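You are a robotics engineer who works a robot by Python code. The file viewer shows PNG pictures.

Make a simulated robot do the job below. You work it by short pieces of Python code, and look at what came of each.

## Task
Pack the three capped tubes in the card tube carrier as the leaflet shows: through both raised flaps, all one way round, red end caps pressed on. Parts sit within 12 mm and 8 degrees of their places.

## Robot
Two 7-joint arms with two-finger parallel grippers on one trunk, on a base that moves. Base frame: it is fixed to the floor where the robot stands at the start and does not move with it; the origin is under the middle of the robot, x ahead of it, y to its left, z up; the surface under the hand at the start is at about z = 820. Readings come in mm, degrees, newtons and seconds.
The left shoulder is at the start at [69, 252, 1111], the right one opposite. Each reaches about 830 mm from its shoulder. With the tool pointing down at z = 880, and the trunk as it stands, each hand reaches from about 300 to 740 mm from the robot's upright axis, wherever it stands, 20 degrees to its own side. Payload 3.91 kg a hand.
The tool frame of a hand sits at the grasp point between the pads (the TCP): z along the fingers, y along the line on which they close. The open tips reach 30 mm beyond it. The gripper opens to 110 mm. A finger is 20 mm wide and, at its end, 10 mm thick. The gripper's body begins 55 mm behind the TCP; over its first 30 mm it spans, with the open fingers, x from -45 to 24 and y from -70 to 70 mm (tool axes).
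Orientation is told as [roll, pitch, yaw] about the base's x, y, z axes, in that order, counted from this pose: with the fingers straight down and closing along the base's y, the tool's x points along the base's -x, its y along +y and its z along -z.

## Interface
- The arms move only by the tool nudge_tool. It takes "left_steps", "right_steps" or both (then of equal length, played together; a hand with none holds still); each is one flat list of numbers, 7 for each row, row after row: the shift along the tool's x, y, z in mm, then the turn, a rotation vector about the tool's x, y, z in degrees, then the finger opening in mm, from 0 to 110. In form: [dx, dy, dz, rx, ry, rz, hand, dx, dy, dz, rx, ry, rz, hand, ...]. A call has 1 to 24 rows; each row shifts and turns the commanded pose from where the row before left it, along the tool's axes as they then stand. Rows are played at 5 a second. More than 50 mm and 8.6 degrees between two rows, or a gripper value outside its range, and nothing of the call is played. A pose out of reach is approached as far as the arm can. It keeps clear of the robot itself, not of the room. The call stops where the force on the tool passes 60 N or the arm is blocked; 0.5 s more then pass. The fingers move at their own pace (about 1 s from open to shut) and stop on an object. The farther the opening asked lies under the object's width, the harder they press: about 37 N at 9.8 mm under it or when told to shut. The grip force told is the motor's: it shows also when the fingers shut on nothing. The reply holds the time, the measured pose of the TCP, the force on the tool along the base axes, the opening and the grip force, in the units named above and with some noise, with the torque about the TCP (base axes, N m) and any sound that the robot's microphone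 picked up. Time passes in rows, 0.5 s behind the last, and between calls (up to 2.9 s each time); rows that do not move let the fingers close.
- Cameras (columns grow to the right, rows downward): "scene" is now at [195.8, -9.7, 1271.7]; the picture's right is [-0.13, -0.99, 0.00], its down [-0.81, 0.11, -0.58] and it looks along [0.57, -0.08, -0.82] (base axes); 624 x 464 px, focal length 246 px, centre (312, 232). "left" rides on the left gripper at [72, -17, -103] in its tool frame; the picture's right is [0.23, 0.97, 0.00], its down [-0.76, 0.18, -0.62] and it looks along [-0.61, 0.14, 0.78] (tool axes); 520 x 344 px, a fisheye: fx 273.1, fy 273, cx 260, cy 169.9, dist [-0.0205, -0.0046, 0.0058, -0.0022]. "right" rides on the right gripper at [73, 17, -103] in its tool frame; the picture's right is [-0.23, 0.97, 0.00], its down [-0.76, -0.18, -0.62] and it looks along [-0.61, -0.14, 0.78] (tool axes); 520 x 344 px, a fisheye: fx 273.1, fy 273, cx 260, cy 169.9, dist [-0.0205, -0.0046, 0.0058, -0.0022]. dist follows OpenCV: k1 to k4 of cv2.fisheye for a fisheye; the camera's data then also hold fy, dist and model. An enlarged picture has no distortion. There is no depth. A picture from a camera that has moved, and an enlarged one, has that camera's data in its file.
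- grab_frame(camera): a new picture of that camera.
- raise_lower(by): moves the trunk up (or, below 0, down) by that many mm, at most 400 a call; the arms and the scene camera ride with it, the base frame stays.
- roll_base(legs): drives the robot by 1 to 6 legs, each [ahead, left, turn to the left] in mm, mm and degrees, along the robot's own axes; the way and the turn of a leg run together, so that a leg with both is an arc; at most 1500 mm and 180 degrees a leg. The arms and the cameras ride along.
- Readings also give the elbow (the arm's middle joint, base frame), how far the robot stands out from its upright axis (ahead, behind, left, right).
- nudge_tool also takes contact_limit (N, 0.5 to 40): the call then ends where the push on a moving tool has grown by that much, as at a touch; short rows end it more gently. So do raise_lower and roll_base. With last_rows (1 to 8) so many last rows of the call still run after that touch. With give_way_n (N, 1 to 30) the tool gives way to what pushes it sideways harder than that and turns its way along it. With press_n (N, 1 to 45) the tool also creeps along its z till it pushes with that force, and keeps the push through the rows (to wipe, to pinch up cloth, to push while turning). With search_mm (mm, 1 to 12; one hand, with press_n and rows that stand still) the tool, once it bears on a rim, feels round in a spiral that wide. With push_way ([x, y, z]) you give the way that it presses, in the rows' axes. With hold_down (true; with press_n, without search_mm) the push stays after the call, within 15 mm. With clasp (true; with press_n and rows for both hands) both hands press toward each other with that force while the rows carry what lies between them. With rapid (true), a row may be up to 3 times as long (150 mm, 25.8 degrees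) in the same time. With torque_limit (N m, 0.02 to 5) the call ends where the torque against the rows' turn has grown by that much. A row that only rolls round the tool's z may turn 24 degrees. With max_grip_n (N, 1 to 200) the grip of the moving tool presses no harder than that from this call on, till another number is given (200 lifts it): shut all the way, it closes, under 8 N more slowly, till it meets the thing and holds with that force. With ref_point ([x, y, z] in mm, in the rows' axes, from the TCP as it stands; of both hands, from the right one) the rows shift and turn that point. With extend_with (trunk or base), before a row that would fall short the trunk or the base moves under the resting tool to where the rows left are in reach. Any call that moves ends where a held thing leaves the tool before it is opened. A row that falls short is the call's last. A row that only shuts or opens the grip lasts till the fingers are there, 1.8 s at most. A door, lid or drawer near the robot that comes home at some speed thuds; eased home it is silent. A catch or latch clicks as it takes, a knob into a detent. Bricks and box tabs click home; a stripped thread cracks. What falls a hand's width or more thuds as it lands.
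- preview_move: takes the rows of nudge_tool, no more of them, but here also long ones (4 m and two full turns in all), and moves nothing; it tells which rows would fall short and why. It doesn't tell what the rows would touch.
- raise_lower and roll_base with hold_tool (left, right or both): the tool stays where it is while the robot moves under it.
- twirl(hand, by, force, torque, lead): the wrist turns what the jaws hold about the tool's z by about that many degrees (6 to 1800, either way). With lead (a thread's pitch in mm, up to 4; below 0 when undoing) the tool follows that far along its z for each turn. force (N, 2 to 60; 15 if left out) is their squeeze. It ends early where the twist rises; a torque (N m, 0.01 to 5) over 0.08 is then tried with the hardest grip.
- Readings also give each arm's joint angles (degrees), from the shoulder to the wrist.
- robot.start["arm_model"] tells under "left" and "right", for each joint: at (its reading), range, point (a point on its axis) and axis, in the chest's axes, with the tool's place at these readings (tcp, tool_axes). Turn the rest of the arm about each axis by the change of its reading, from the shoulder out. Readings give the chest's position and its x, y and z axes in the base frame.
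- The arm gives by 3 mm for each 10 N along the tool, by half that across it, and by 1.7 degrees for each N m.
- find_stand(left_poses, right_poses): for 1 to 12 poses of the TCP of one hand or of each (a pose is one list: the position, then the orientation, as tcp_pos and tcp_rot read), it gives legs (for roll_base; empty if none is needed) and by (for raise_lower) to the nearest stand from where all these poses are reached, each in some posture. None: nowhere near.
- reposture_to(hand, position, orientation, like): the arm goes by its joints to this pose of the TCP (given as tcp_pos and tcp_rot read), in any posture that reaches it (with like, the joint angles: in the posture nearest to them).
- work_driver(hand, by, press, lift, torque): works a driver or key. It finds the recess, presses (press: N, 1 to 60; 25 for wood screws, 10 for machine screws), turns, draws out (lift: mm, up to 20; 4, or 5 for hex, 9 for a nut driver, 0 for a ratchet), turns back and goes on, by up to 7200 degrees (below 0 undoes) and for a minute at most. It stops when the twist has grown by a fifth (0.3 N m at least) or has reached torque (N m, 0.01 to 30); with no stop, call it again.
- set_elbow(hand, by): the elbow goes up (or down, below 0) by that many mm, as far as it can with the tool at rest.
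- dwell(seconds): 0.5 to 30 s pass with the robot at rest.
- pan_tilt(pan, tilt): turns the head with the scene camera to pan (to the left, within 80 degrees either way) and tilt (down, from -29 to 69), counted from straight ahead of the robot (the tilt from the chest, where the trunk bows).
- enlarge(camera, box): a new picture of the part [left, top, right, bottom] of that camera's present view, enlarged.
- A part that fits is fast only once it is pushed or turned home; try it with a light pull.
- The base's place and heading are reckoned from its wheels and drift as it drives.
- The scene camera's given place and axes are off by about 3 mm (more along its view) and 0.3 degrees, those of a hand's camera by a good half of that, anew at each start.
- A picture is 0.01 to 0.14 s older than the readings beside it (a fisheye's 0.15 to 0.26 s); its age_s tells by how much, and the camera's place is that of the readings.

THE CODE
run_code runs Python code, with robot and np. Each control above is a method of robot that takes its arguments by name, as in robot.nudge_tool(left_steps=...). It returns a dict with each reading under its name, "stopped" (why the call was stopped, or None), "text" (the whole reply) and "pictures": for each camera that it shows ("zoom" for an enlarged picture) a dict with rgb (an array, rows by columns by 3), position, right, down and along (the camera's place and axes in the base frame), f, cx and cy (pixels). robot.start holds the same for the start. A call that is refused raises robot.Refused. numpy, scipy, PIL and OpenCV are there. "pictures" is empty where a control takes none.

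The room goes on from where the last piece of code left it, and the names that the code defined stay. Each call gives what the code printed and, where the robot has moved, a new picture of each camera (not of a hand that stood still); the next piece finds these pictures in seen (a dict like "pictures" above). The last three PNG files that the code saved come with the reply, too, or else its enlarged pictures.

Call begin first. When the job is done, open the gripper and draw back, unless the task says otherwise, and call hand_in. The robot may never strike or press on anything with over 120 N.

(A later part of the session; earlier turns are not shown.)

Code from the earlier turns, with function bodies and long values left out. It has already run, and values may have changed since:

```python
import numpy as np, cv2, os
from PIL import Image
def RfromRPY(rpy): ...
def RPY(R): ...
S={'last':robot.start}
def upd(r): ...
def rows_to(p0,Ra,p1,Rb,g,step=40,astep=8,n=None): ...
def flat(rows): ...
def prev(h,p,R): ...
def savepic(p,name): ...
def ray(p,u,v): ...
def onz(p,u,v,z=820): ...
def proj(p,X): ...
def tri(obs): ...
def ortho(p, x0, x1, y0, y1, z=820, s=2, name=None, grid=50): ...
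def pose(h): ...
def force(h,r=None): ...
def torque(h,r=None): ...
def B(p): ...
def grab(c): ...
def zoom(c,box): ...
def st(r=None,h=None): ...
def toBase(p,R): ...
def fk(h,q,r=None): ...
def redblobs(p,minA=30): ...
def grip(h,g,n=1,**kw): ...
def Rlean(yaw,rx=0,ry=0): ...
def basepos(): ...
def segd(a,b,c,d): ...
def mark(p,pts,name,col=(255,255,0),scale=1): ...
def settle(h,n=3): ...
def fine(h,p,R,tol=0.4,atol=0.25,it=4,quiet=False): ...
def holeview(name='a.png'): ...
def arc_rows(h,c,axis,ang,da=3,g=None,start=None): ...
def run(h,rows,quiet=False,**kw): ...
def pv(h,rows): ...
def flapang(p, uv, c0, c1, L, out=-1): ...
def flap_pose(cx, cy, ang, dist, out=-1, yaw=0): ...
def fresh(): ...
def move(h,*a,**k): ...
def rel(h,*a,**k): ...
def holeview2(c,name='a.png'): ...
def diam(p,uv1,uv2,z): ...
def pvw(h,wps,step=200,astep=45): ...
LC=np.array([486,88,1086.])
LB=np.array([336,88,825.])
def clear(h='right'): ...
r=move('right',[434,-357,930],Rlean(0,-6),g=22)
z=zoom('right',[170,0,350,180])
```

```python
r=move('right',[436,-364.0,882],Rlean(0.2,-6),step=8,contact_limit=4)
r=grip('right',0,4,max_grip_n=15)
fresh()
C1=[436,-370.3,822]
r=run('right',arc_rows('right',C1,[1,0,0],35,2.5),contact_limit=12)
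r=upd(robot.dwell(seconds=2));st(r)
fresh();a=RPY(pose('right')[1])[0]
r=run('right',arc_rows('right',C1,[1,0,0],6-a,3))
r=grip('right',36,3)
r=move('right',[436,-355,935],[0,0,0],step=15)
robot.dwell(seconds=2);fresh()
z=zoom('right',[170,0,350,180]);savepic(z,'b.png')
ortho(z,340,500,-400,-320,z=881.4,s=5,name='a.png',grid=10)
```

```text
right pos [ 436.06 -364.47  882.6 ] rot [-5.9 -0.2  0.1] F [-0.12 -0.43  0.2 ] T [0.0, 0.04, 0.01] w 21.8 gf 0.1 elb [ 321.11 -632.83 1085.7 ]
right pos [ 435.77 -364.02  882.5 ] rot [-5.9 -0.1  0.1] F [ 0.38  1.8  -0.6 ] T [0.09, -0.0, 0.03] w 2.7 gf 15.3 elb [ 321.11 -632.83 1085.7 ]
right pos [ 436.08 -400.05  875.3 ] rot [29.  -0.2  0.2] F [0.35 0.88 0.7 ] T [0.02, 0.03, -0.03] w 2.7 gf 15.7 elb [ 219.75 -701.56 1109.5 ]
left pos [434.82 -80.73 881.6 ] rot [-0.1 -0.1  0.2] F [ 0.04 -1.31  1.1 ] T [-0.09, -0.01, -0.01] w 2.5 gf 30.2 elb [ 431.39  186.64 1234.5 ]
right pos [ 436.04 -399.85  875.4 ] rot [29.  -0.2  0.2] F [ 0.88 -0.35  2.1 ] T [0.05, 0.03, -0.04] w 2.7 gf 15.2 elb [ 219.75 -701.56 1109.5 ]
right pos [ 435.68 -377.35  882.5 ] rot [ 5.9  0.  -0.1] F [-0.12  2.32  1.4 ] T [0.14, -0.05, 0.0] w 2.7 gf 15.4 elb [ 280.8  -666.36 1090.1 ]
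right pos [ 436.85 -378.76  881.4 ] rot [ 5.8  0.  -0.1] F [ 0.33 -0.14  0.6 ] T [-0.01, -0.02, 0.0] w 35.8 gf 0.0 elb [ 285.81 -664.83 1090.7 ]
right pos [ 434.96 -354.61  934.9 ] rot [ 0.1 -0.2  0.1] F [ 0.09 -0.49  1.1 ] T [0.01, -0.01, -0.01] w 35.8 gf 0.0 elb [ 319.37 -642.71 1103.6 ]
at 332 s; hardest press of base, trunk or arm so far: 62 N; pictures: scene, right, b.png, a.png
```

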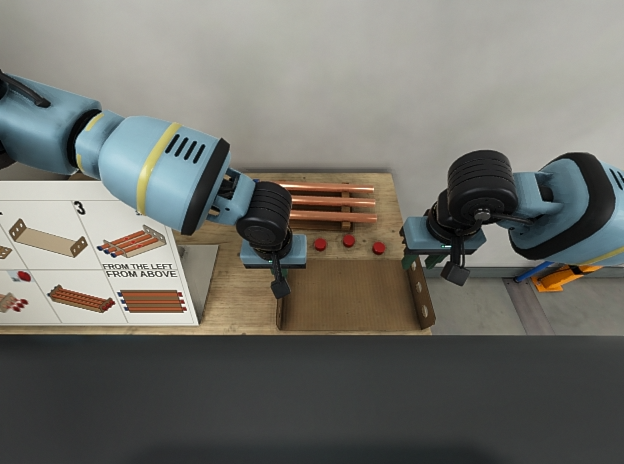

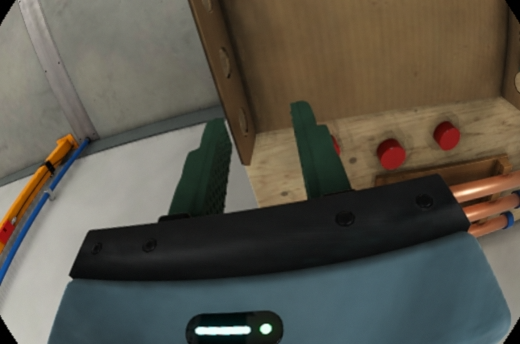

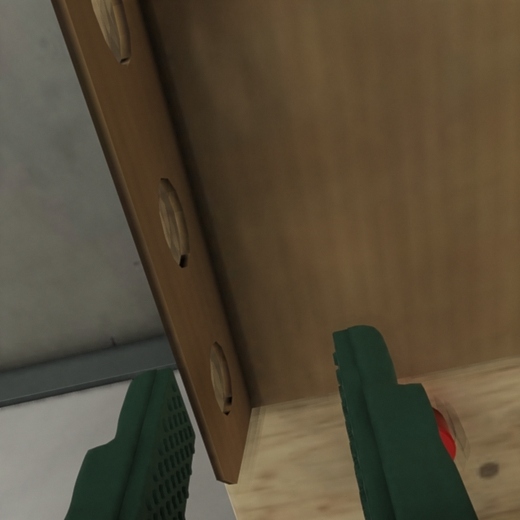

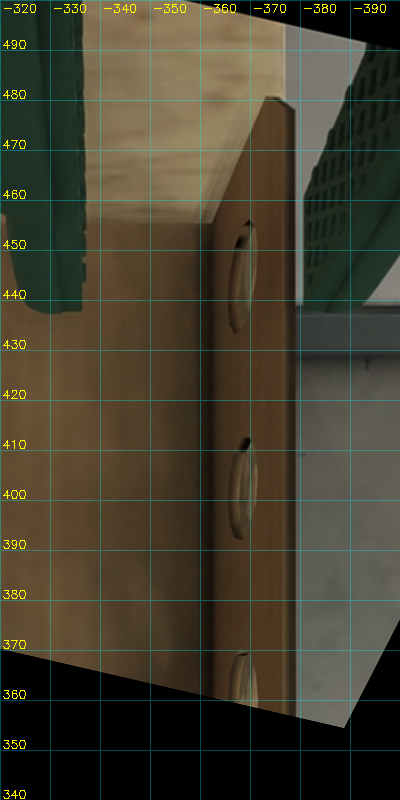

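```python
def set_right_flap(cur,over,rel_at,cy=-370.3,x=436):
    p,R=flap_pose(x,cy,cur,105);move('right',p,R,g=22,quiet=True)
    p,R=flap_pose(x,cy,cur,60.5);move('right',p,R,step=8,contact_limit=4,quiet=True)
    grip('right',0,3,max_grip_n=15);fresh()
    C=[x,cy,822];a=RPY(pose('right')[1])[0]
    run('right',arc_rows('right',C,[1,0,0],(90-over)-a,2.5),contact_limit=12)
    r=upd(robot.dwell(seconds=2));st(r,'right')
    if over!=rel_at:
        a=RPY(pose('right')[1])[0]
        run('right',arc_rows('right',C,[1,0,0],(90-rel_at)-a,3))
    grip('right',36,3)
    p0,R=pose('right');move('right',p0-R[:,2]*45,step=15,quiet=True)
    move('right',[436,-360,935],[0,0,0],step=15,quiet=True)
    robot.dwell(seconds=3);fresh()
    z=zoom('right',[170,0,350,180])
    ortho(z,340,500,-400,-320,z=881.4,s=5,name='a.png',grid=10)
set_right_flap(82.3,93,93)
```

```text
right pos [ 434.54 -379.49  880.1 ] rot [7.4 0.3 0.1] F [0.93 0.48 0.2 ] T [0.04, -0.01, 0.02] w 2.5 gf 15.5 elb [ 280.5  -668.04 1089.  ]
right pos [ 434.27 -368.56  882.  ] rot [-2.5  0.3  0.2] F [0.24 2.59 0.2 ] T [0.05, -0.02, 0.06] w 2.5 gf 15.3 elb [ 309.99 -640.36 1079.1 ]
right pos [ 434.28 -368.66  882.1 ] rot [-2.5  0.4  0.2] F [ 0.55 -0.2   0.3 ] T [0.07, -0.03, 0.03] w 2.5 gf 16.0 elb [ 309.99 -640.36 1079.1 ]
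right pos [ 435.81 -368.68  881.8 ] rot [-3.   0.3 -0.3] F [ 0.92 -0.03  0.5 ] T [0.01, 0.02, -0.01] w 36.0 gf 0.0 elb [ 309.99 -640.36 1079.4 ]
at 349 s; hardest press of base, trunk or arm so far: 62 N; pictures: scene, right, a.png
```

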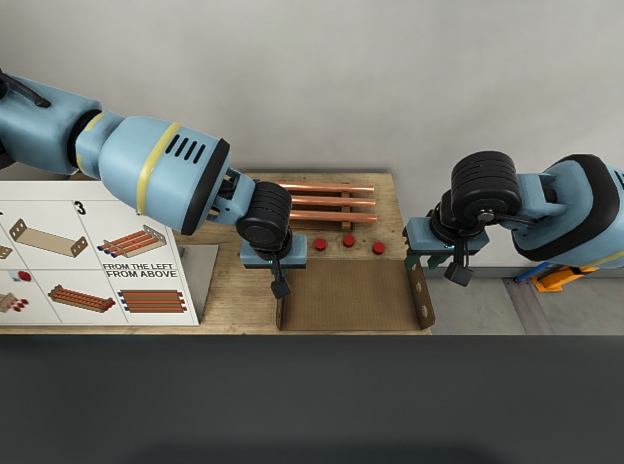

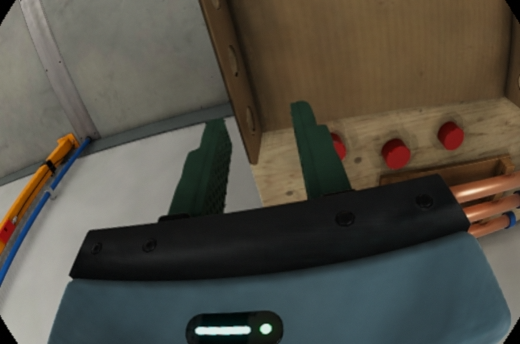

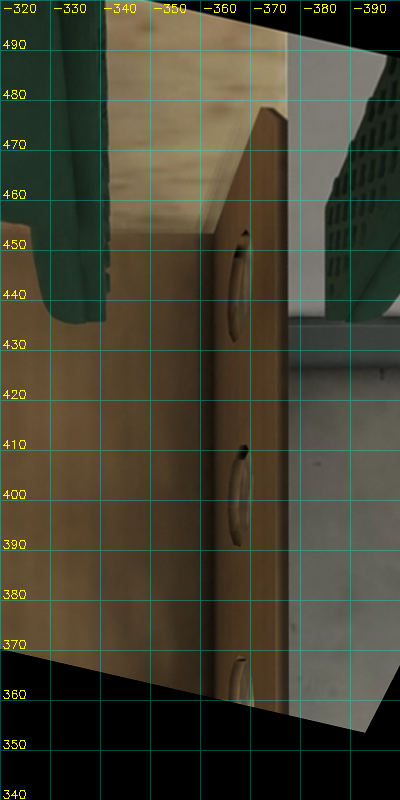

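```python
set_right_flap(84.3,116,97)
```

```text
right pos [ 436.52 -377.5   881.1 ] rot [ 6.1  0.2 -0. ] F [ 0.04  2.55 -0.4 ] T [0.12, 0.02, 0.05] w 2.7 gf 15.5 elb [ 283.72 -664.5  1086.  ]
right pos [ 435.65 -343.4   876.3 ] rot [-25.9   0.1  -0.1] F [-1.32  1.08 -0.3 ] T [0.13, 0.1, 0.11] w 2.8 gf 15.1 elb [ 386.24 -561.7  1104.7 ]
right pos [ 435.6  -343.71  876.4 ] rot [-25.8   0.1  -0.1] F [-0.27  0.36 -0.7 ] T [0.12, 0.02, 0.08] w 2.8 gf 15.1 elb [ 388.56 -561.58 1100.3 ]
right pos [ 436.15 -363.33  882.1 ] rot [-7.2  0.1  0. ] F [-1.06  1.33  0.4 ] T [0.13, -0.01, 0.08] w 2.8 gf 15.1 elb [ 342.5  -626.36 1126.3 ]
right pos [ 436.25 -363.32  882.  ] rot [-7.1  0.1 -0. ] F [-1.13 -0.51 -0.5 ] T [-0.02, 0.02, -0.02] w 35.7 gf 0.1 elb [ 343.63 -630.32 1125.8 ]
at 370 s; hardest press of base, trunk or arm so far: 62 N; pictures: scene, a.png
```

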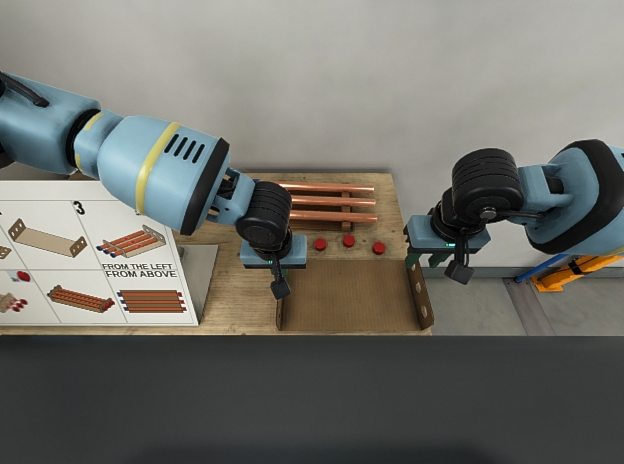

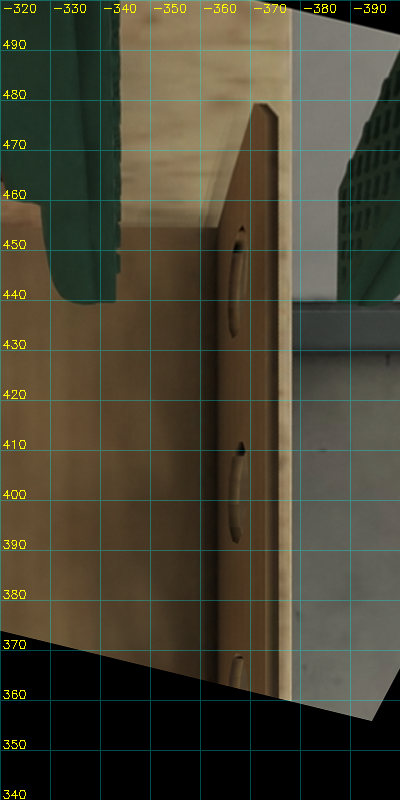

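```python
set_right_flap(86.5,122,97)
r=move('right',[450,-280,950],[0,0,0],g=110)
fresh()
zR=zoom('right',[70,0,270,200]);savepic(zR,'b.png')
```

```text
right pos [ 435.79 -372.45  882.8 ] rot [ 3.5  0.2 -0.1] F [ 0.5  -1.64 -0.4 ] T [-0.04, 0.02, 0.05] w 2.9 gf 15.3 elb [ 305.23 -660.96 1121.4 ]
right pos [ 434.83 -337.85  872.4 ] rot [-32.1   0.   -0.1] F [-0.8   0.46 -0.2 ] T [0.07, 0.01, 0.06] w 3.0 gf 15.3 elb [ 412.86 -524.49 1138.5 ]
right pos [ 434.67 -338.09  872.4 ] rot [-32.    0.1  -0. ] F [-1.62  0.52  1.4 ] T [0.06, 0.09, 0.07] w 3.0 gf 15.5 elb [ 412.86 -524.49 1138.5 ]
right pos [ 434.62 -362.19  882.6 ] rot [-7.2  0.1  0. ] F [ 0.6 -0.5  0.5] T [-0.03, 0.09, 0.09] w 3.0 gf 15.4 elb [ 351.38 -622.7  1152.5 ]
right pos [ 434.66 -362.39  882.7 ] rot [-6.7  0.2 -0.4] F [ 0.3   0.56 -0.2 ] T [-0.03, -0.01, 0.01] w 35.5 gf 0.1 elb [ 349.56 -626.08 1155.4 ]
right pos [ 449.29 -280.91  950.1 ] rot [0.  0.5 0.1] F [-0.15  0.28 -0.8 ] T [-0.03, -0.01, -0.01] w 110.1 gf 0.0 elb [ 387.82 -580.83 1176.3 ]
at 393 s; hardest press of base, trunk or arm so far: 62 N; pictures: scene, right, a.png, b.png
```

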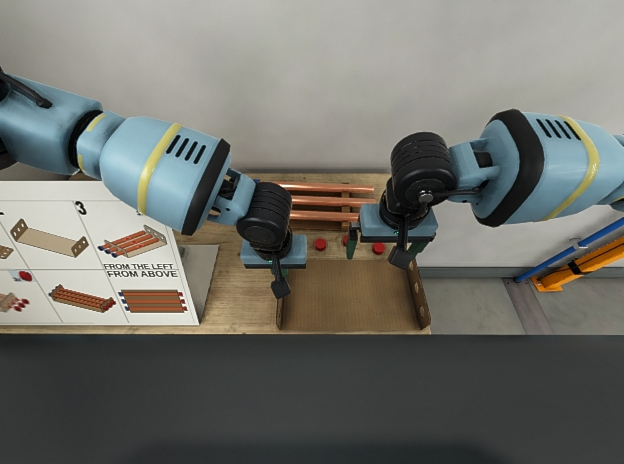

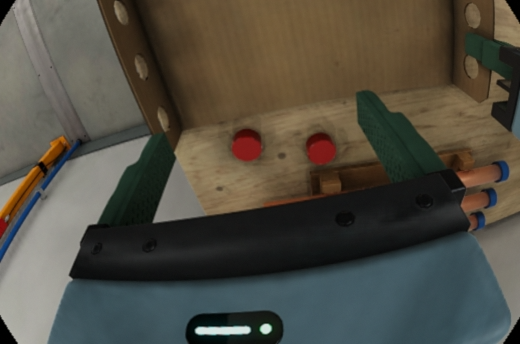

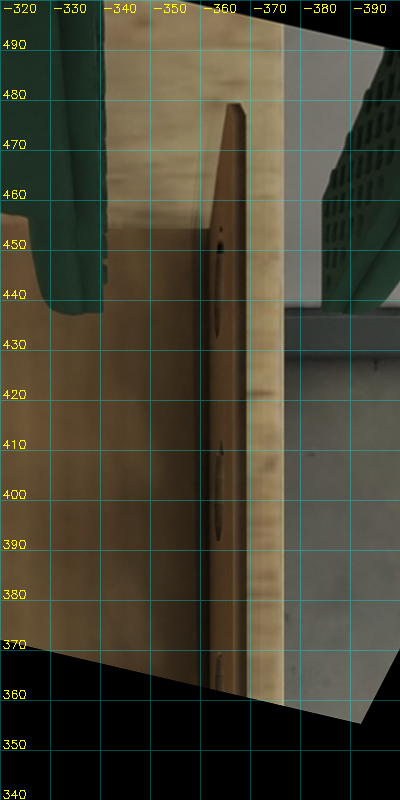

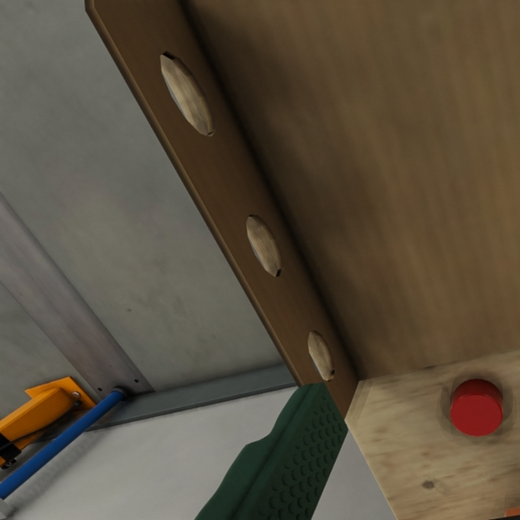

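```python
c0,c1=onz(zR,359,380,823),onz(zR,181,0,823);print('R',c0,c1)
print(flapang(zR,(90,8),c0,c1,58.5),flapang(zR,(302,380),c0,c1,58.5))
for uv in [(187,94),(264.5,246),(321,355.5)]: print(flapang(zR,uv,c0,c1,30.3)[0])
r=move('right',[560,-250,960],[0,0,-93],g=40)
r=move('right',[602,-104,925],[0,0,-93])
fresh()
z=zoom('right',[150,0,370,220]);savepic(z,'b.png')
ortho(z,560,680,-170,-10,z=851.5,s=5,name='a.png',grid=10)
```

```text
R [ 488.  -368.5  823. ] [ 332.22 -368.25  823.  ]
[(92.1, array([ 339.8, -366.1,  881.5])), (-30.6, array([ 320.2, -418.6,  793.3]))] [(93.7, array([ 454.7, -364.6,  881.4])), (-33.0, array([ 495.3, -417.6,  791.2]))]
(92.5, array([ 358.9, -367. ,  853.3]))
(92.8, array([ 408.5, -366.9,  853.3]))
(93.5, array([ 457.6, -366.6,  853.2]))
right pos [ 561.16 -249.5   959.1 ] rot [ -0.1   0.1 -93.1] F [ 0.64 -0.19  0.6 ] T [0.0, 0.03, 0.02] w 55.4 gf 0.3 elb [ 417.57 -523.01 1172.8 ]
right pos [ 600.39 -103.72  925.3 ] rot [  0.   -0.1 -92.8] F [-0.3   1.06  0.  ] T [-0.05, 0.05, 0.02] w 39.6 gf 0.1 elb [ 440.29 -362.58 1149.3 ]
at 399 s; hardest press of base, trunk or arm so far: 62 N; pictures: scene, right, b.png, a.png
```

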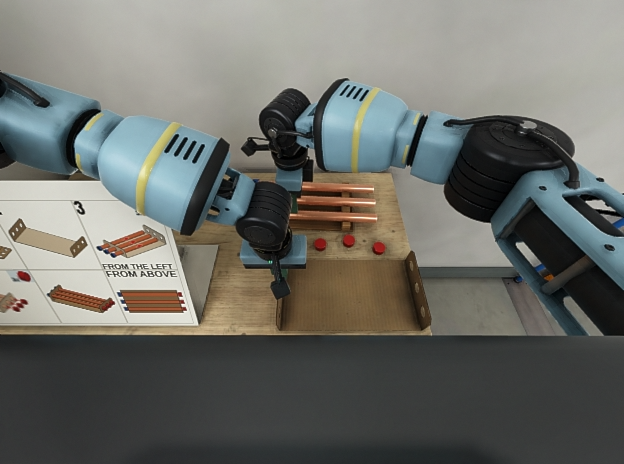

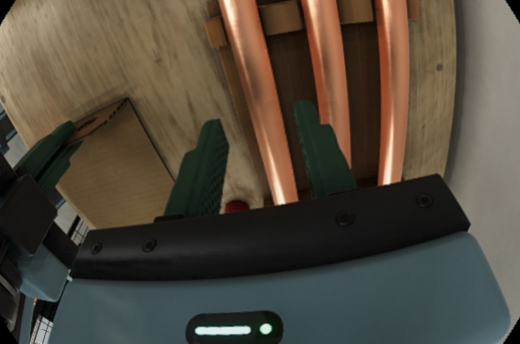

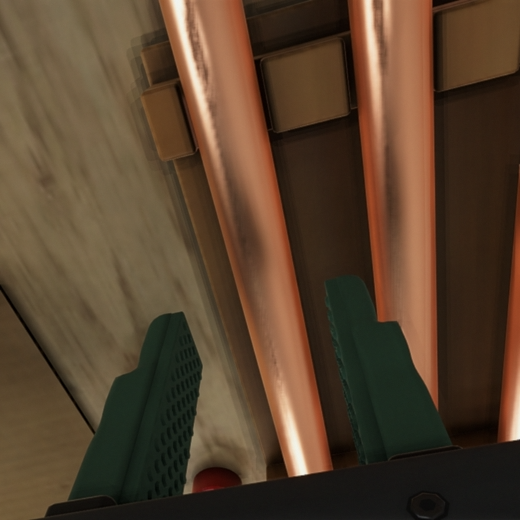

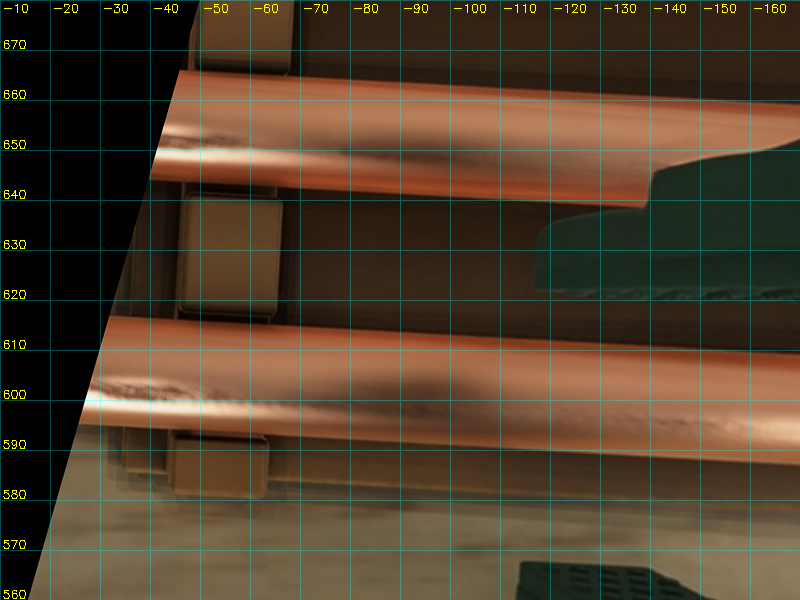

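```python
Rt=RfromRPY([0,0,-93.2])
r=move('right',[601.6,-104,885],Rt,g=36,step=15)
r=move('right',[601.6,-104,869.5],Rt,step=5,contact_limit=4)
r=grip('right',0,4,max_grip_n=200)
fresh();pg,Rg=pose('right');st(None,'right')
r=rel('right',[0,0,25],step=5)
r=rel('right',[0,0,65],step=12)
r=upd(robot.dwell(seconds=1));st(r,'right')
```

```text
right pos [ 602.64 -103.82  883.8 ] rot [  0.   -0.4 -93.2] F [-0.7   0.48 -0.5 ] T [0.01, -0.03, 0.0] w 35.8 gf 0.1 elb [ 435.96 -356.76 1130.2 ]
right pos [ 600.94 -104.54  869.7 ] rot [  0.1   0.1 -93.2] F [ 0.75  0.34 -0.5 ] T [0.01, -0.05, -0.03] w 35.8 gf 0.0 elb [ 434.76 -355.76 1119.9 ]
right pos [ 601.02 -104.42  870.  ] rot [  0.2   0.1 -93.2] F [ 0.31 -0.04 -0.2 ] T [0.04, 0.02, 0.07] w 20.9 gf 36.6 elb [ 434.76 -355.76 1119.9 ]
right pos [ 601.02 -104.42  870.  ] rot [  0.2   0.1 -93.2] F [-0.22 -0.45  0.  ] T [-0.01, -0.02, -0.02] w 20.9 gf 36.5 elb [ 434.76 -355.76 1119.9 ]
right pos [ 602.29 -105.2   895.7 ] rot [  0.2   0.1 -93.2] F [-0.11  0.59 -2.2 ] T [0.01, -0.02, -0.01] w 20.9 gf 36.5 elb [ 436.   -361.94 1133.3 ]
right pos [ 602.33 -104.89  960.3 ] rot [  0.2   0.1 -93.2] F [-0.43  0.12 -2.4 ] T [0.02, -0.01, -0.01] w 20.9 gf 37.3 elb [ 439.35 -367.43 1167.6 ]
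right pos [ 602.29 -104.69  959.8 ] rot [  0.2   0.1 -93.2] F [-0.29  0.46 -1.9 ] T [0.01, 0.0, 0.02] w 20.9 gf 36.9 elb [ 439.35 -367.43 1167.6 ]
at 409 s; hardest press of base, trunk or arm so far: 62 N; pictures: scene, right
```

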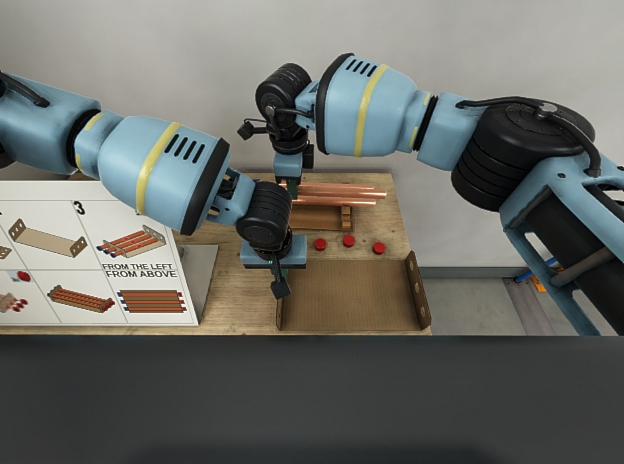

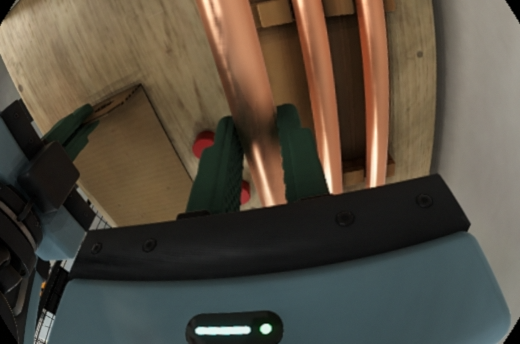

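```python
r=move('right',[570,-420,960],Rt,step=25,quiet=True)
r=move('right',[520,-580,960],[0,0,-150],step=20,astep=5)
r=move('right',[480,-600,960],[0,0,-220],step=20,astep=5)
r=move('right',[420,-600,940],[0,0,90],step=20,astep=5)
print(r['right_joint angles'])
r=upd(robot.pan_tilt(pan=-25,tilt=60))
```

```text
right pos [ 519.85 -580.6   960.1 ] rot [  -0.3    0.  -149.8] F [ 0.31 -0.04 -2.  ] T [0.01, -0.06, -0.02] w 20.9 gf 37.2 elb [ 239.32 -703.46 1178.7 ]
right pos [ 480.45 -600.23  958.2 ] rot [  0.1   0.  139.9] F [-0.2  -0.04 -1.6 ] T [-0.01, -0.01, 0.01] w 20.9 gf 37.1 elb [ 201.3  -721.21 1179.3 ]
right pos [ 419.46 -598.11  940.6 ] rot [-0.1  0.  89.9] F [-0.4   0.54 -1.5 ] T [-0.02, -0.0, -0.01] w 20.9 gf 37.3 elb [ 143.35 -727.88 1182.8 ]
[98.1, 88.6, -88.0, 119.5, -95.8, 80.7, 121.5]
at 424 s; hardest press of base, trunk or arm so far: 62 N; pictures: scene, right
```

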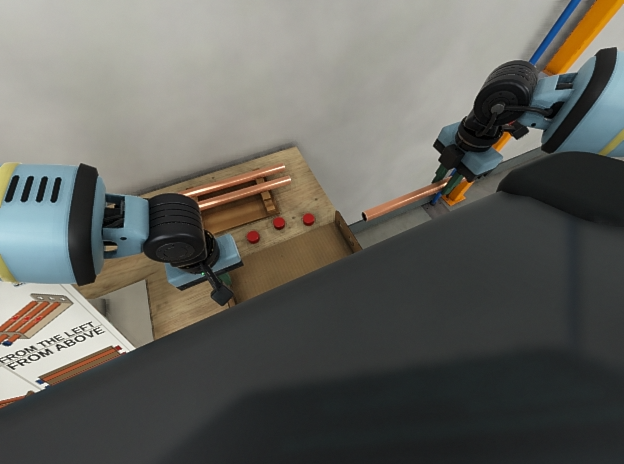

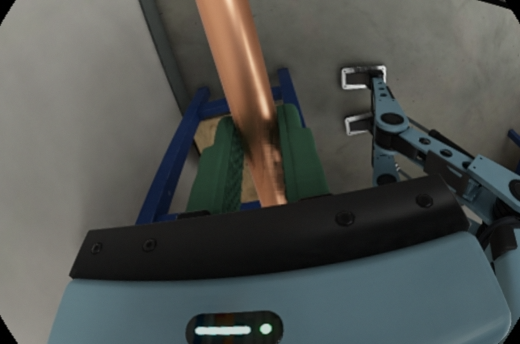

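```python
r=upd(robot.pan_tilt(pan=0,tilt=66))
from scipy.optimize import least_squares
from scipy.ndimage import map_coordinates, gaussian_filter
def copperness(im):
    im=im.astype(float)
    return (im[...,0]-0.5*im[...,1]-0.5*im[...,2])/(im.sum(2)+30)*3
def sil_pts(p,A,d,ts,rad=11):
    o=p['position'];out=[]
    for t in ts:
        X=A+d*t;v=X-o;v=v-(v@d)*d;L=np.linalg.norm(v);v/=L;n=np.cross(d,v)
        s=rad/L;c=np.sqrt(1-s*s)
        out.append((X+rad*(c*n-s*v),X+rad*(-c*n-s*v),X))
    return out
def edge_search(p,A,d,ts,rng=10,feat=None):
    F=gaussian_filter(copperness(p['rgb']) if feat is None else feat,0.8);H,Wd=F.shape;res=[]
    for t,(a,b,c) in zip(ts,sil_pts(p,A,d,ts)):
        ua,ub=proj(p,a),proj(p,b);n=(ua-ub)/np.linalg.norm(ua-ub)
        for sgn,u in((1,ua),(-1,ub)):
            s=np.arange(-rng,rng+.01,.25);P=u+sgn*n*s[:,None]
            if P.min()<1 or P[:,0].max()>Wd-2 or P[:,1].max()>H-2: continue
            f=map_coordinates(F,[P[:,1],P[:,0]],order=1);g=-np.gradient(f);i=np.argmax(g)
            res.append((t,sgn,P[i],g[i]*4))
    return res
def fit_tube(p,A,d,ts,free=(0,1,2,3),rng=10,name=None,it=2):
    A=np.array(A,float);d=np.array(d,float)
    for k in range(it):
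        E=edge_search(p,A,d,ts,rng if k==0 else 3)
        e1=np.cross(d,[0,0,1]);e1/=np.linalg.norm(e1);e2=np.cross(e1,d)
        rays=np.array([ray(p,*e[2])[1] for e in E]);o=p['position']
        def mk(x):
            q=np.zeros(4);q[list(free)]=x
            dd=d+e1*q[2]/100+e2*q[3]/100
            return A+e1*q[0]+e2*q[1],dd/np.linalg.norm(dd)
        def f(x):
            a,dd=mk(x);n=np.cross(rays,dd);n/=np.linalg.norm(n,axis=1)[:,None]
            return np.abs(n@(a-o))-11
        s=least_squares(f,np.zeros(len(free)),loss='cauchy',f_scale=0.1);A,d=mk(s.x)
    if name:
        im=p['rgb'].copy()
        for e in E: cv2.circle(im,tuple(int(round(x)) for x in e[2]),1,(0,255,255),-1)
        Image.fromarray(im).save(name)
    return A,d,float(np.median(np.abs(s.fun)))
fresh();p0,R=pose('right')
z=zoom('right',[150,0,370,220])
ts=np.r_[np.arange(-70,-14,3),np.arange(30,85,3)]
A,d,e=fit_tube(z,p0+R[:,2]*18.5,-R[:,0],ts,name='a.png')
print(R.T@(A-p0),R.T@d*100,e,'tip in tool',R.T@(A+d*204-p0))
```

```text
[-0.01 -1.51 16.99] [-99.83   1.15  -5.77] 0.1364047340943486 tip in tool [-203.65    0.84    5.22]
at 425 s; hardest press of base, trunk or arm so far: 62 N; pictures: scene, a.png
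```

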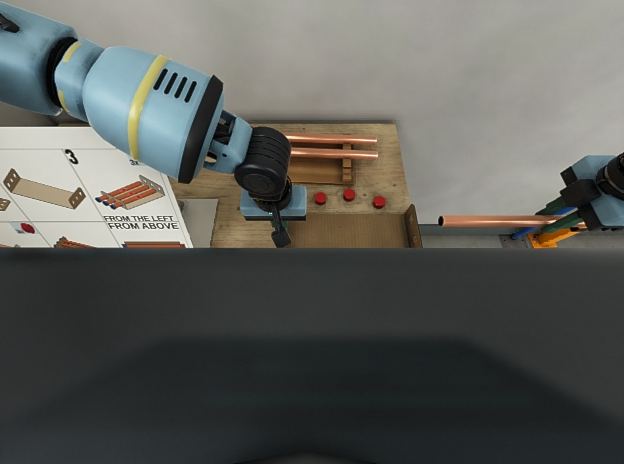

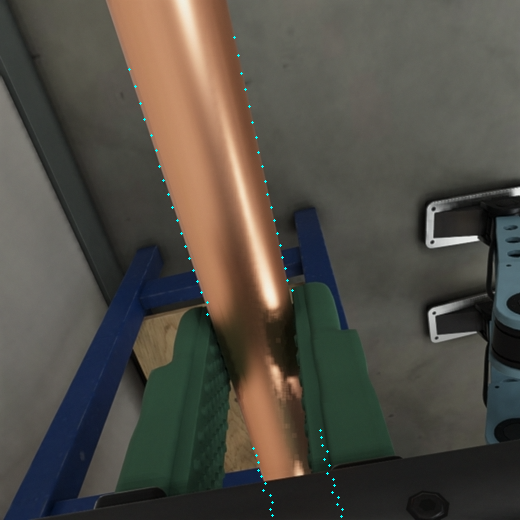

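```python
r=upd(robot.pan_tilt(pan=0,tilt=45))
def ft(h,n=20):
    F=[];T=[]
    for i in range(n):
        r=fresh();F.append(force(h));T.append(torque(h))
    np.set_printoptions(precision=3)
    print(h,'F',np.mean(F,0),'T',np.mean(T,0),'sd',np.std(T,0)/np.sqrt(n));np.set_printoptions(precision=2)
    return np.mean(F,0),np.mean(T,0)
F,T=ft('right',25)
print('CoM ahead of grip',T[0]/F[2]*1000)
```

```text
right F [ 0.273  0.018 -2.004] T [-0.048 -0.003  0.002] sd [0.004 0.004 0.004]
CoM ahead of grip 23.86672116972071
at 439 s; hardest press of base, trunk or arm so far: 62 N; pictures: scene
```

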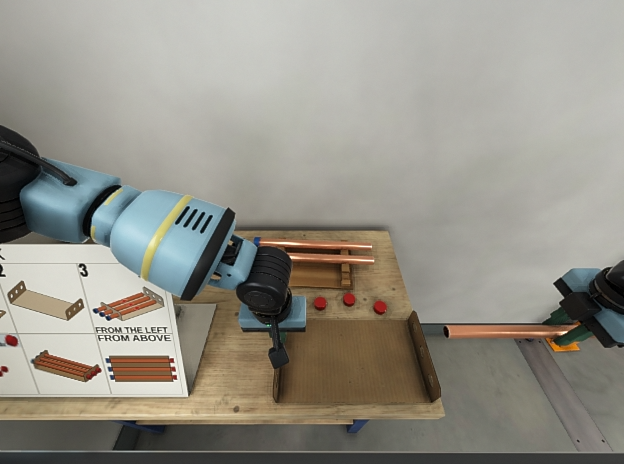

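```python
r=move('right',[480,-600,960],[0,0,-220],step=20,astep=6,quiet=True)
r=move('right',[520,-580,960],[0,0,-150],step=20,astep=6,quiet=True)
r=move('right',[570,-420,960],Rt,step=20,astep=6,quiet=True)
r=move('right',[601,-104.4,935],Rg,step=25,quiet=True)
r=move('right',[601,-104.4,895],Rg,step=10)
fine('right',[601,-104.4,895],Rg,tol=0.8,it=3)
z=zoom('right',[150,0,370,220])
zs=zoom('scene',[280,220,400,300])
```

```text
right pos [ 601.89 -104.16  893.9 ] rot [  0.2   0.  -93.1] F [ 0.68 -0.38 -1.7 ] T [0.04, 0.01, 0.0] w 20.9 gf 37.5 elb [ 433.25 -361.94 1121.  ]
right pos [ 601.25 -103.97  895.8 ] rot [ -0.3   0.1 -93.1] F [-0.4   0.54 -2.7 ] T [0.03, -0.0, 0.02] w 20.9 gf 36.7 elb [ 434.28 -361.44 1122.6 ]
at 458 s; hardest press of base, trunk or arm so far: 62 N; pictures: scene, right, 564_zoom.png, 565_zoom.png
```

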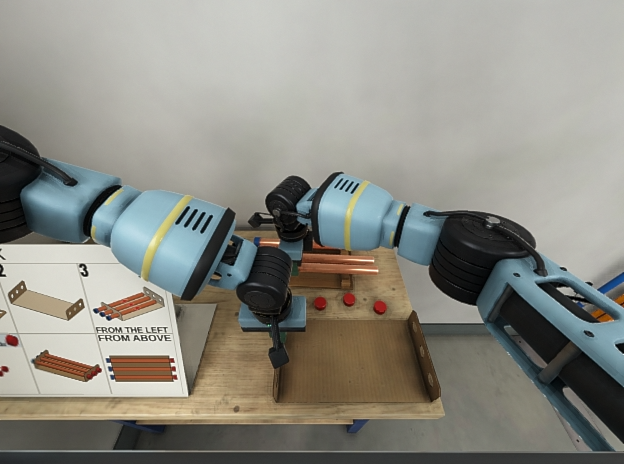

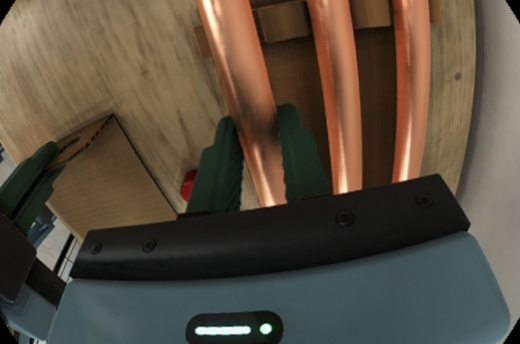

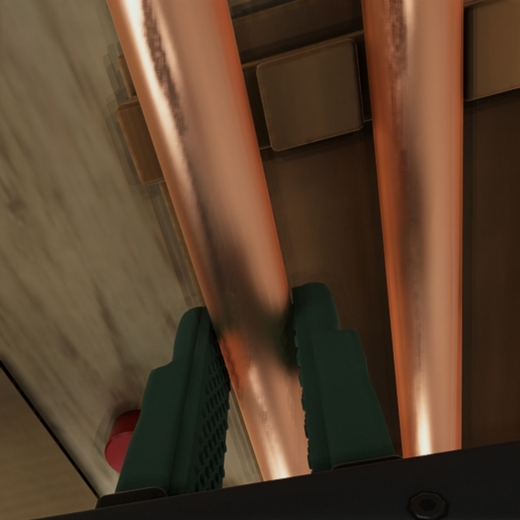

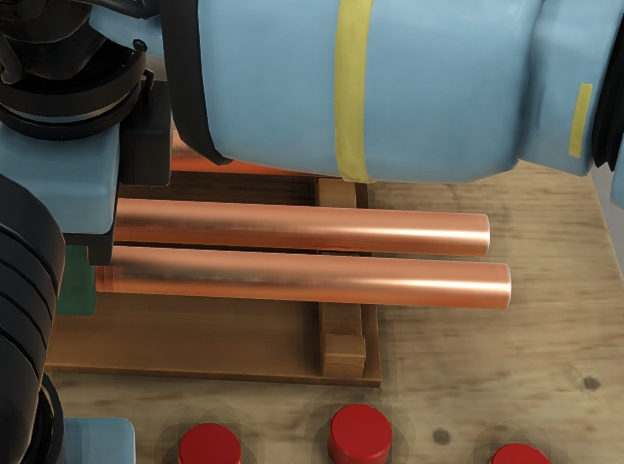

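```python
p0,R=pose('right')
print('pred tip',proj(zs,p0+R@np.array([-204,0,18.5])),'seen (509,285)','T2 pred',proj(zs,[640.7,-311.5,851.5]),'seen (488,234)')
zheld=z
r=move('right',[601,-104.4,866],Rg,step=3,contact_limit=3)
fresh();zdown=zoom('right',[150,0,370,220])
r=grip('right',34,3)
```

```text
pred tip [506.87 279.62] seen (509,285) T2 pred [486.61 229.33] seen (488,234)
right pos [ 601.01 -104.32  870.6 ] rot [  0.3   0.1 -93. ] F [ 0.21 -0.57 -1.7 ] T [0.03, -0.0, 0.0] w 20.9 gf 36.7 elb [ 429.12 -355.48 1108.7 ]
STOPPED: stopped in row 10 (right hand): the force on the tool changed by as much as was asked; the commanded pose now lies on the row's line, as far along as the tool got
right pos [ 601.12 -104.4   870.6 ] rot [  0.2   0.3 -93.5] F [ 0.53 -0.11  0.7 ] T [0.0, -0.01, 0.03] w 33.9 gf 0.0 elb [ 429.12 -355.48 1108.7 ]
at 462 s; hardest press of base, trunk or arm so far: 62 N; pictures: scene, right, 570_zoom.png
```

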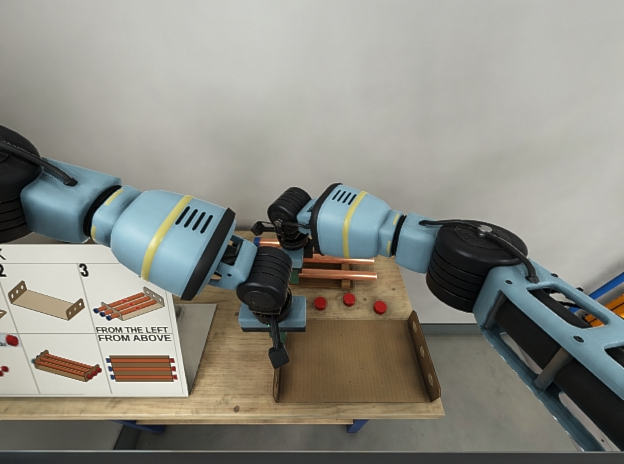

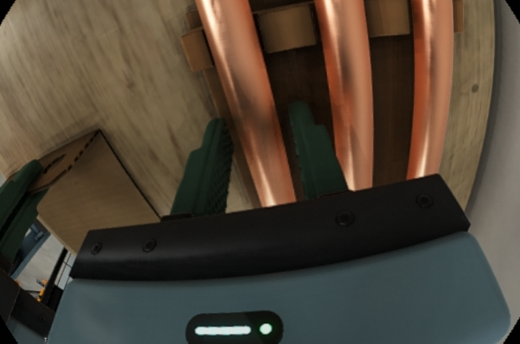

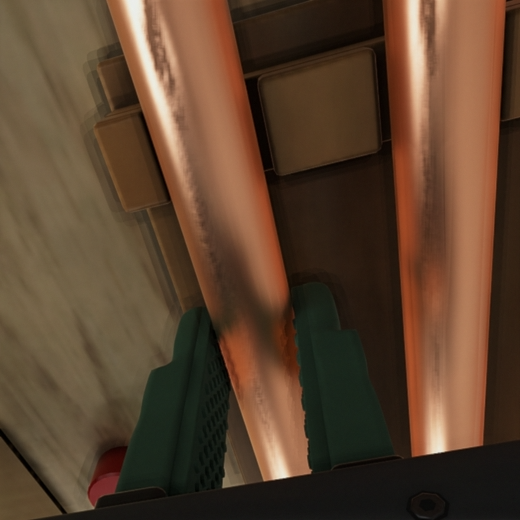

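```python
print([onz(zdown,330,167,zz) for zz in (845,851,857)])
r=move('right',[602.6,-81,870],Rt,step=5,contact_limit=3)
r=grip('right',0,4,max_grip_n=200)
fresh();pg,Rg=pose('right');st(None,'right')
zs=zoom('scene',[280,220,400,300]);savepic(zs,'a.png')
TIP=Rg.T@(np.array([590.0,-308.5,851.5])-pg);print(TIP)
r=rel('right',[0,0,25],step=5)
r=rel('right',[0,0,65],step=12,quiet=True)
def carry():
    r=move('right',[570,-420,960],Rt,step=25,quiet=True)
    r=move('right',[540,-600,960],[0,0,-150],step=20,astep=5,quiet=True)
    r=move('right',[490,-630,960],[0,0,-220],step=20,astep=5,quiet=True)
    r=move('right',[420,-630,940],[0,0,90],step=20,astep=5)
carry()
```

```text
[array([630.46, -67.61, 845.  ]), array([630.1 , -66.06, 851.  ]), array([629.74, -64.51, 857.  ])]
right pos [602.57 -82.38 869.2 ] rot [  0.1  -0.3 -92.9] F [ 0.03  0.41 -0.2 ] T [0.01, 0.01, -0.01] w 33.9 gf 0.0 elb [ 424.98 -328.48 1110.  ]
right pos [602.74 -82.75 869.2 ] rot [  0.1  -0.3 -92.9] F [ 0.21 -0.06 -0.6 ] T [-0.02, 0.01, 0.0] w 21.0 gf 37.1 elb [ 424.98 -328.48 1110.  ]
right pos [602.74 -82.75 869.2 ] rot [  0.1  -0.3 -92.9] F [-0.11 -0.53 -0.7 ] T [0.0, -0.01, -0.02] w 21.0 gf 37.5 elb [ 424.98 -328.48 1110.  ]
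[-226.01   -1.34   18.88]
right pos [603.53 -81.49 895.5 ] rot [  0.1  -0.1 -93. ] F [-0.91  0.54 -1.7 ] T [0.04, 0.01, 0.02] w 21.0 gf 37.1 elb [ 427.98 -334.84 1124.3 ]
right pos [ 419.19 -629.88  939.8 ] rot [ 0.   0.2 90.6] F [ 0.46  0.29 -2.1 ] T [-0.05, 0.01, 0.01] w 21.0 gf 36.7 elb [ 133.65 -728.75 1187.8 ]
at 484 s; hardest press of base, trunk or arm so far: 62 N; pictures: scene, right, a.png
```

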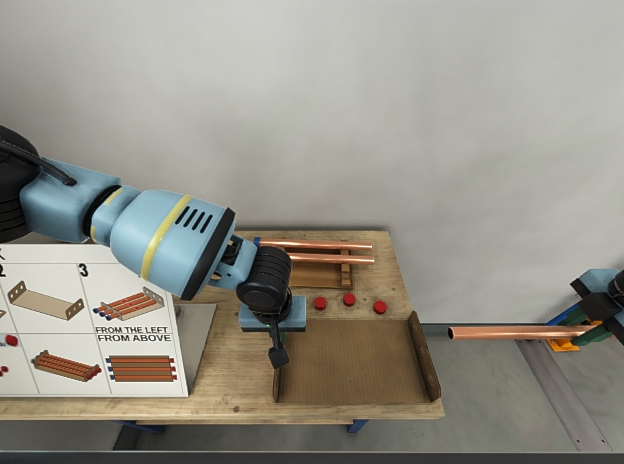

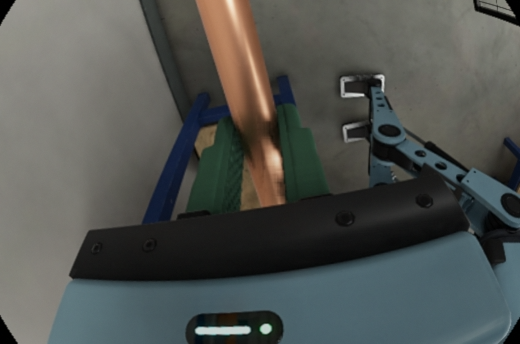

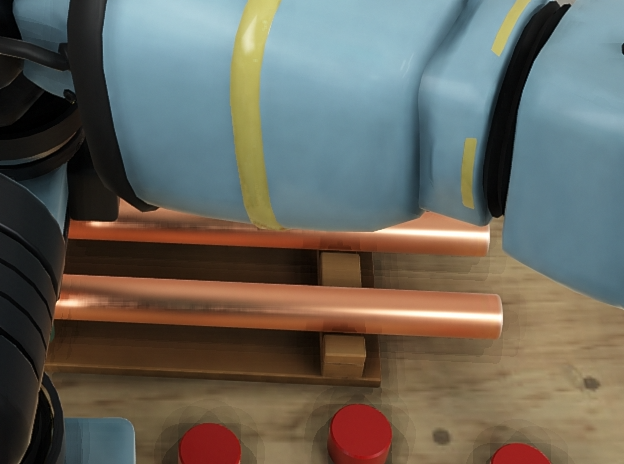

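```python
TIP=np.array([-226.0,0,18.9])
def tip(): 
    p0,R=pose('right');return p0+R@TIP
Ri=RfromRPY([0,0,90])
def tip_to(t,R=None,**k):
    R=Ri if R is None else R
    return move('right',np.array(t,float)-R@TIP,R,**k)
r=tip_to([359,-400,870],step=15,quiet=True)
r=tip_to([359,-378,853.3],step=6)
fresh();print('tip',tip())
def circ(c,rad,n=24,ax=(0,1,0)):
    a=np.array(ax,float);a/=np.linalg.norm(a);e1=np.cross(a,[0,0,1]);e1/=np.linalg.norm(e1);e2=np.cross(e1,a)
    t=np.linspace(0,2*np.pi,n,endpoint=False)[:,None]
    return np.array(c)+rad*(np.cos(t)*e1+np.sin(t)*e2)
def look(cam,X,half=22,name='a.png',circles=(),scale=1.5,gain=1):
    u,v=proj(grab(cam),X)
    z=zoom(cam,[u-half*1.3,v-half,u+half*1.3,v+half])
    im=cv2.resize(z['rgb'],None,fx=scale,fy=scale,interpolation=cv2.INTER_CUBIC)
    im=np.clip(im*float(gain),0,255).astype(np.uint8)
    for C,col in circles:
        for q in proj(z,C): cv2.circle(im,tuple(int(round((x+.5)*scale-.5)) for x in q),1,col,-1)
    Image.fromarray(im).save(name)
    return z
H=np.array([358.9,-367,853.3])
z=look('scene',H,circles=[(circ(H,11.8),(0,255,255)),(circ(tip(),11),(255,255,0))])
print(z['position'],z['f'])
```

```text
right pos [ 357.79 -604.44  872.2 ] rot [ 0.1  0.  90. ] F [-0.35  0.24 -1.6 ] T [-0.09, -0.01, 0.01] w 21.0 gf 36.8 elb [ 108.18 -732.91 1190.3 ]
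tip [ 356.42 -378.89  852.4 ]
[ 227.01 -146.12 1370.6 ] 2592.9
at 488 s; hardest press of base, trunk or arm so far: 62 N; pictures: scene, right, a.png
```

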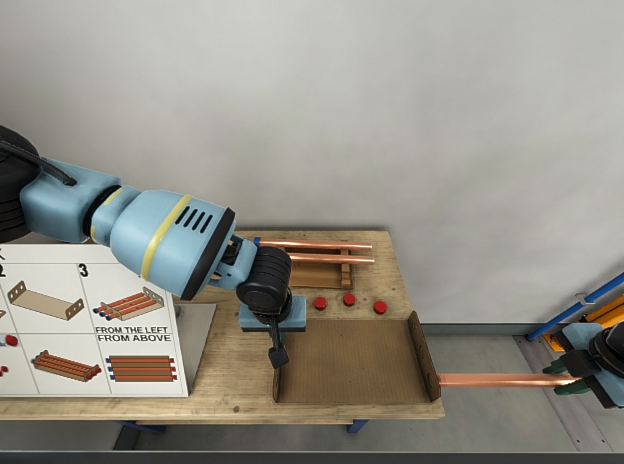

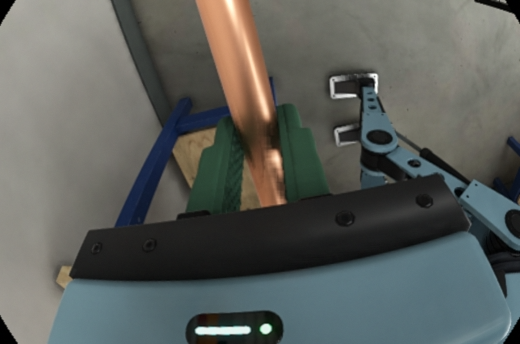

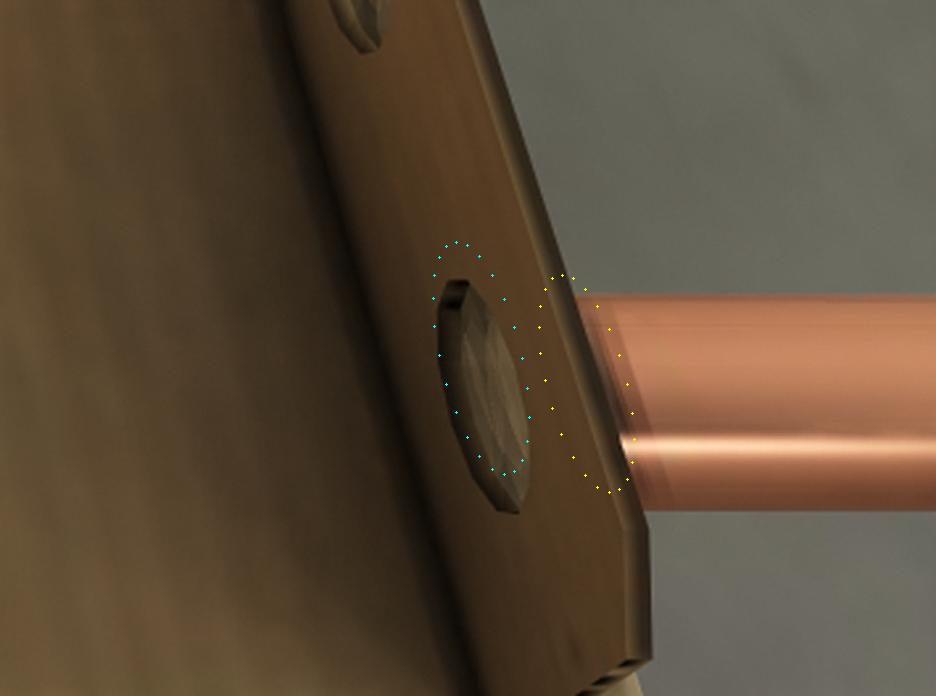

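```python
def rect_view(z,H,s=12,hy=(-30,20),hx=20):
    # picture resampled on the horizontal plane through H: rows = x (down = -x), cols = -y
    return ortho(z,H[0]-hx,H[0]+hx,H[1]+hy[0],H[1]+hy[1],z=H[2],s=s,grid=0)
def holecheck(H,name='a.png',ycol=-24):
    fresh()
    u,v=proj(grab('scene'),H);z=zoom('scene',[u-20,v-15,u+20,v+15])
    s=14;im=rect_view(z,H,s,(-35,15),22)
    c=int((15-ycol)*s);col=im[:,c-10:c+10].astype(float).mean(1)
    f=gaussian_filter(col[:,0]-col[:,2]*0.9,1.5);g=np.gradient(f)
    a,b=np.argmax(g[10:-10])+10,np.argmin(g[10:-10])+10
    xt=H[0]+22-(a+b)/2/s
    out=np.clip(im*1.5,0,255).astype(np.uint8)
    for rr in (a,b): cv2.line(out,(0,int(rr)),(out.shape[1],int(rr)),(0,255,255),1)
    for k in range(-20,21,2):
        rr=int((22-k)*s);cv2.line(out,(0,rr),(12,rr),(255,255,0),1);cv2.putText(out,str(k),(14,rr+4),0,0.35,(255,255,0),1)
    Image.fromarray(out).save(name)
    print('tube x (scene)',round(xt-H[0],2),'width',round((b-a)/s,2),'kin tip',tip(),'F',force('right'),'T',torque('right'))
    return z
r=rel('right',[0.9,5,3.0],n=3)
z=holecheck(H)
```

```text
right pos [ 358.87 -599.26  874.4 ] rot [ 0.1  0.  90. ] F [ 0.   -1.12 -1.9 ] T [-0.07, 0.02, -0.02] w 21.0 gf 36.7 elb [ 111.36 -731.92 1190.5 ]
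tube x (scene) -3.14 width 22.57 kin tip [ 358.74 -373.28  855.4 ] F [-0.24 -0.35 -2.  ] T [-0.1   0.02 -0.01]
at 490 s; hardest press of base, trunk or arm so far: 62 N; pictures: scene, right, a.png
```

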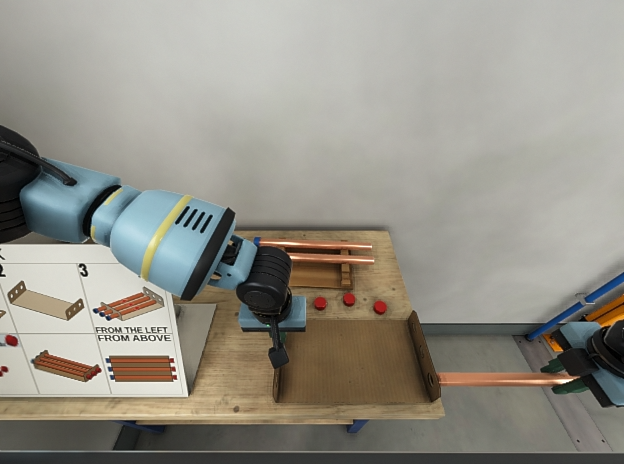

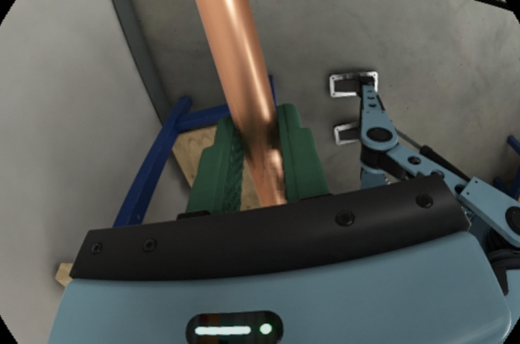

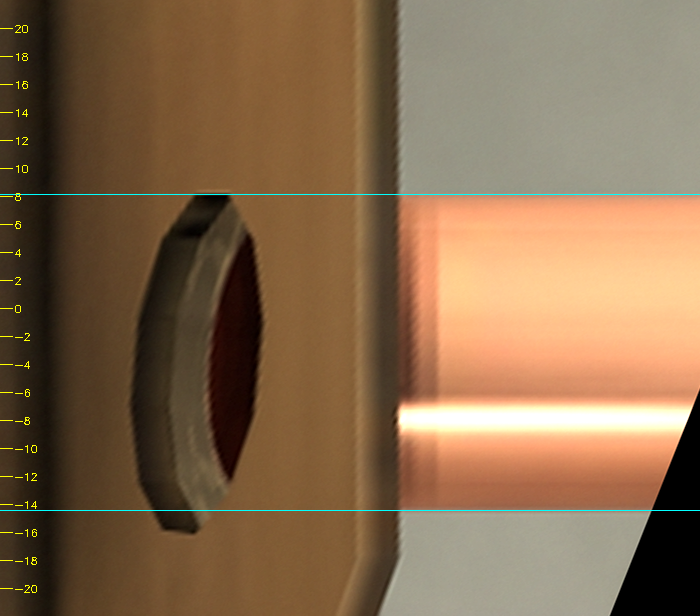

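```python
r=rel('right',[0,2,0],n=2,quiet=True)
z=holecheck(H,'a.png')
r=rel('right',[0,2,0],n=2,quiet=True)
z=holecheck(H,'b.png')
```

```text
tube x (scene) -2.96 width 22.5 kin tip [ 357.52 -371.03  856.79] F [ 0.2   0.04 -3.2 ] T [-0.04 -0.01 -0.01]
tube x (scene) -3.04 width 22.5 kin tip [ 358.76 -369.99  856.09] F [-0.59 -1.23 -1.5 ] T [-0.15 -0.04  0.04]
at 494 s; hardest press of base, trunk or arm so far: 62 N; pictures: scene, a.png, b.png
```

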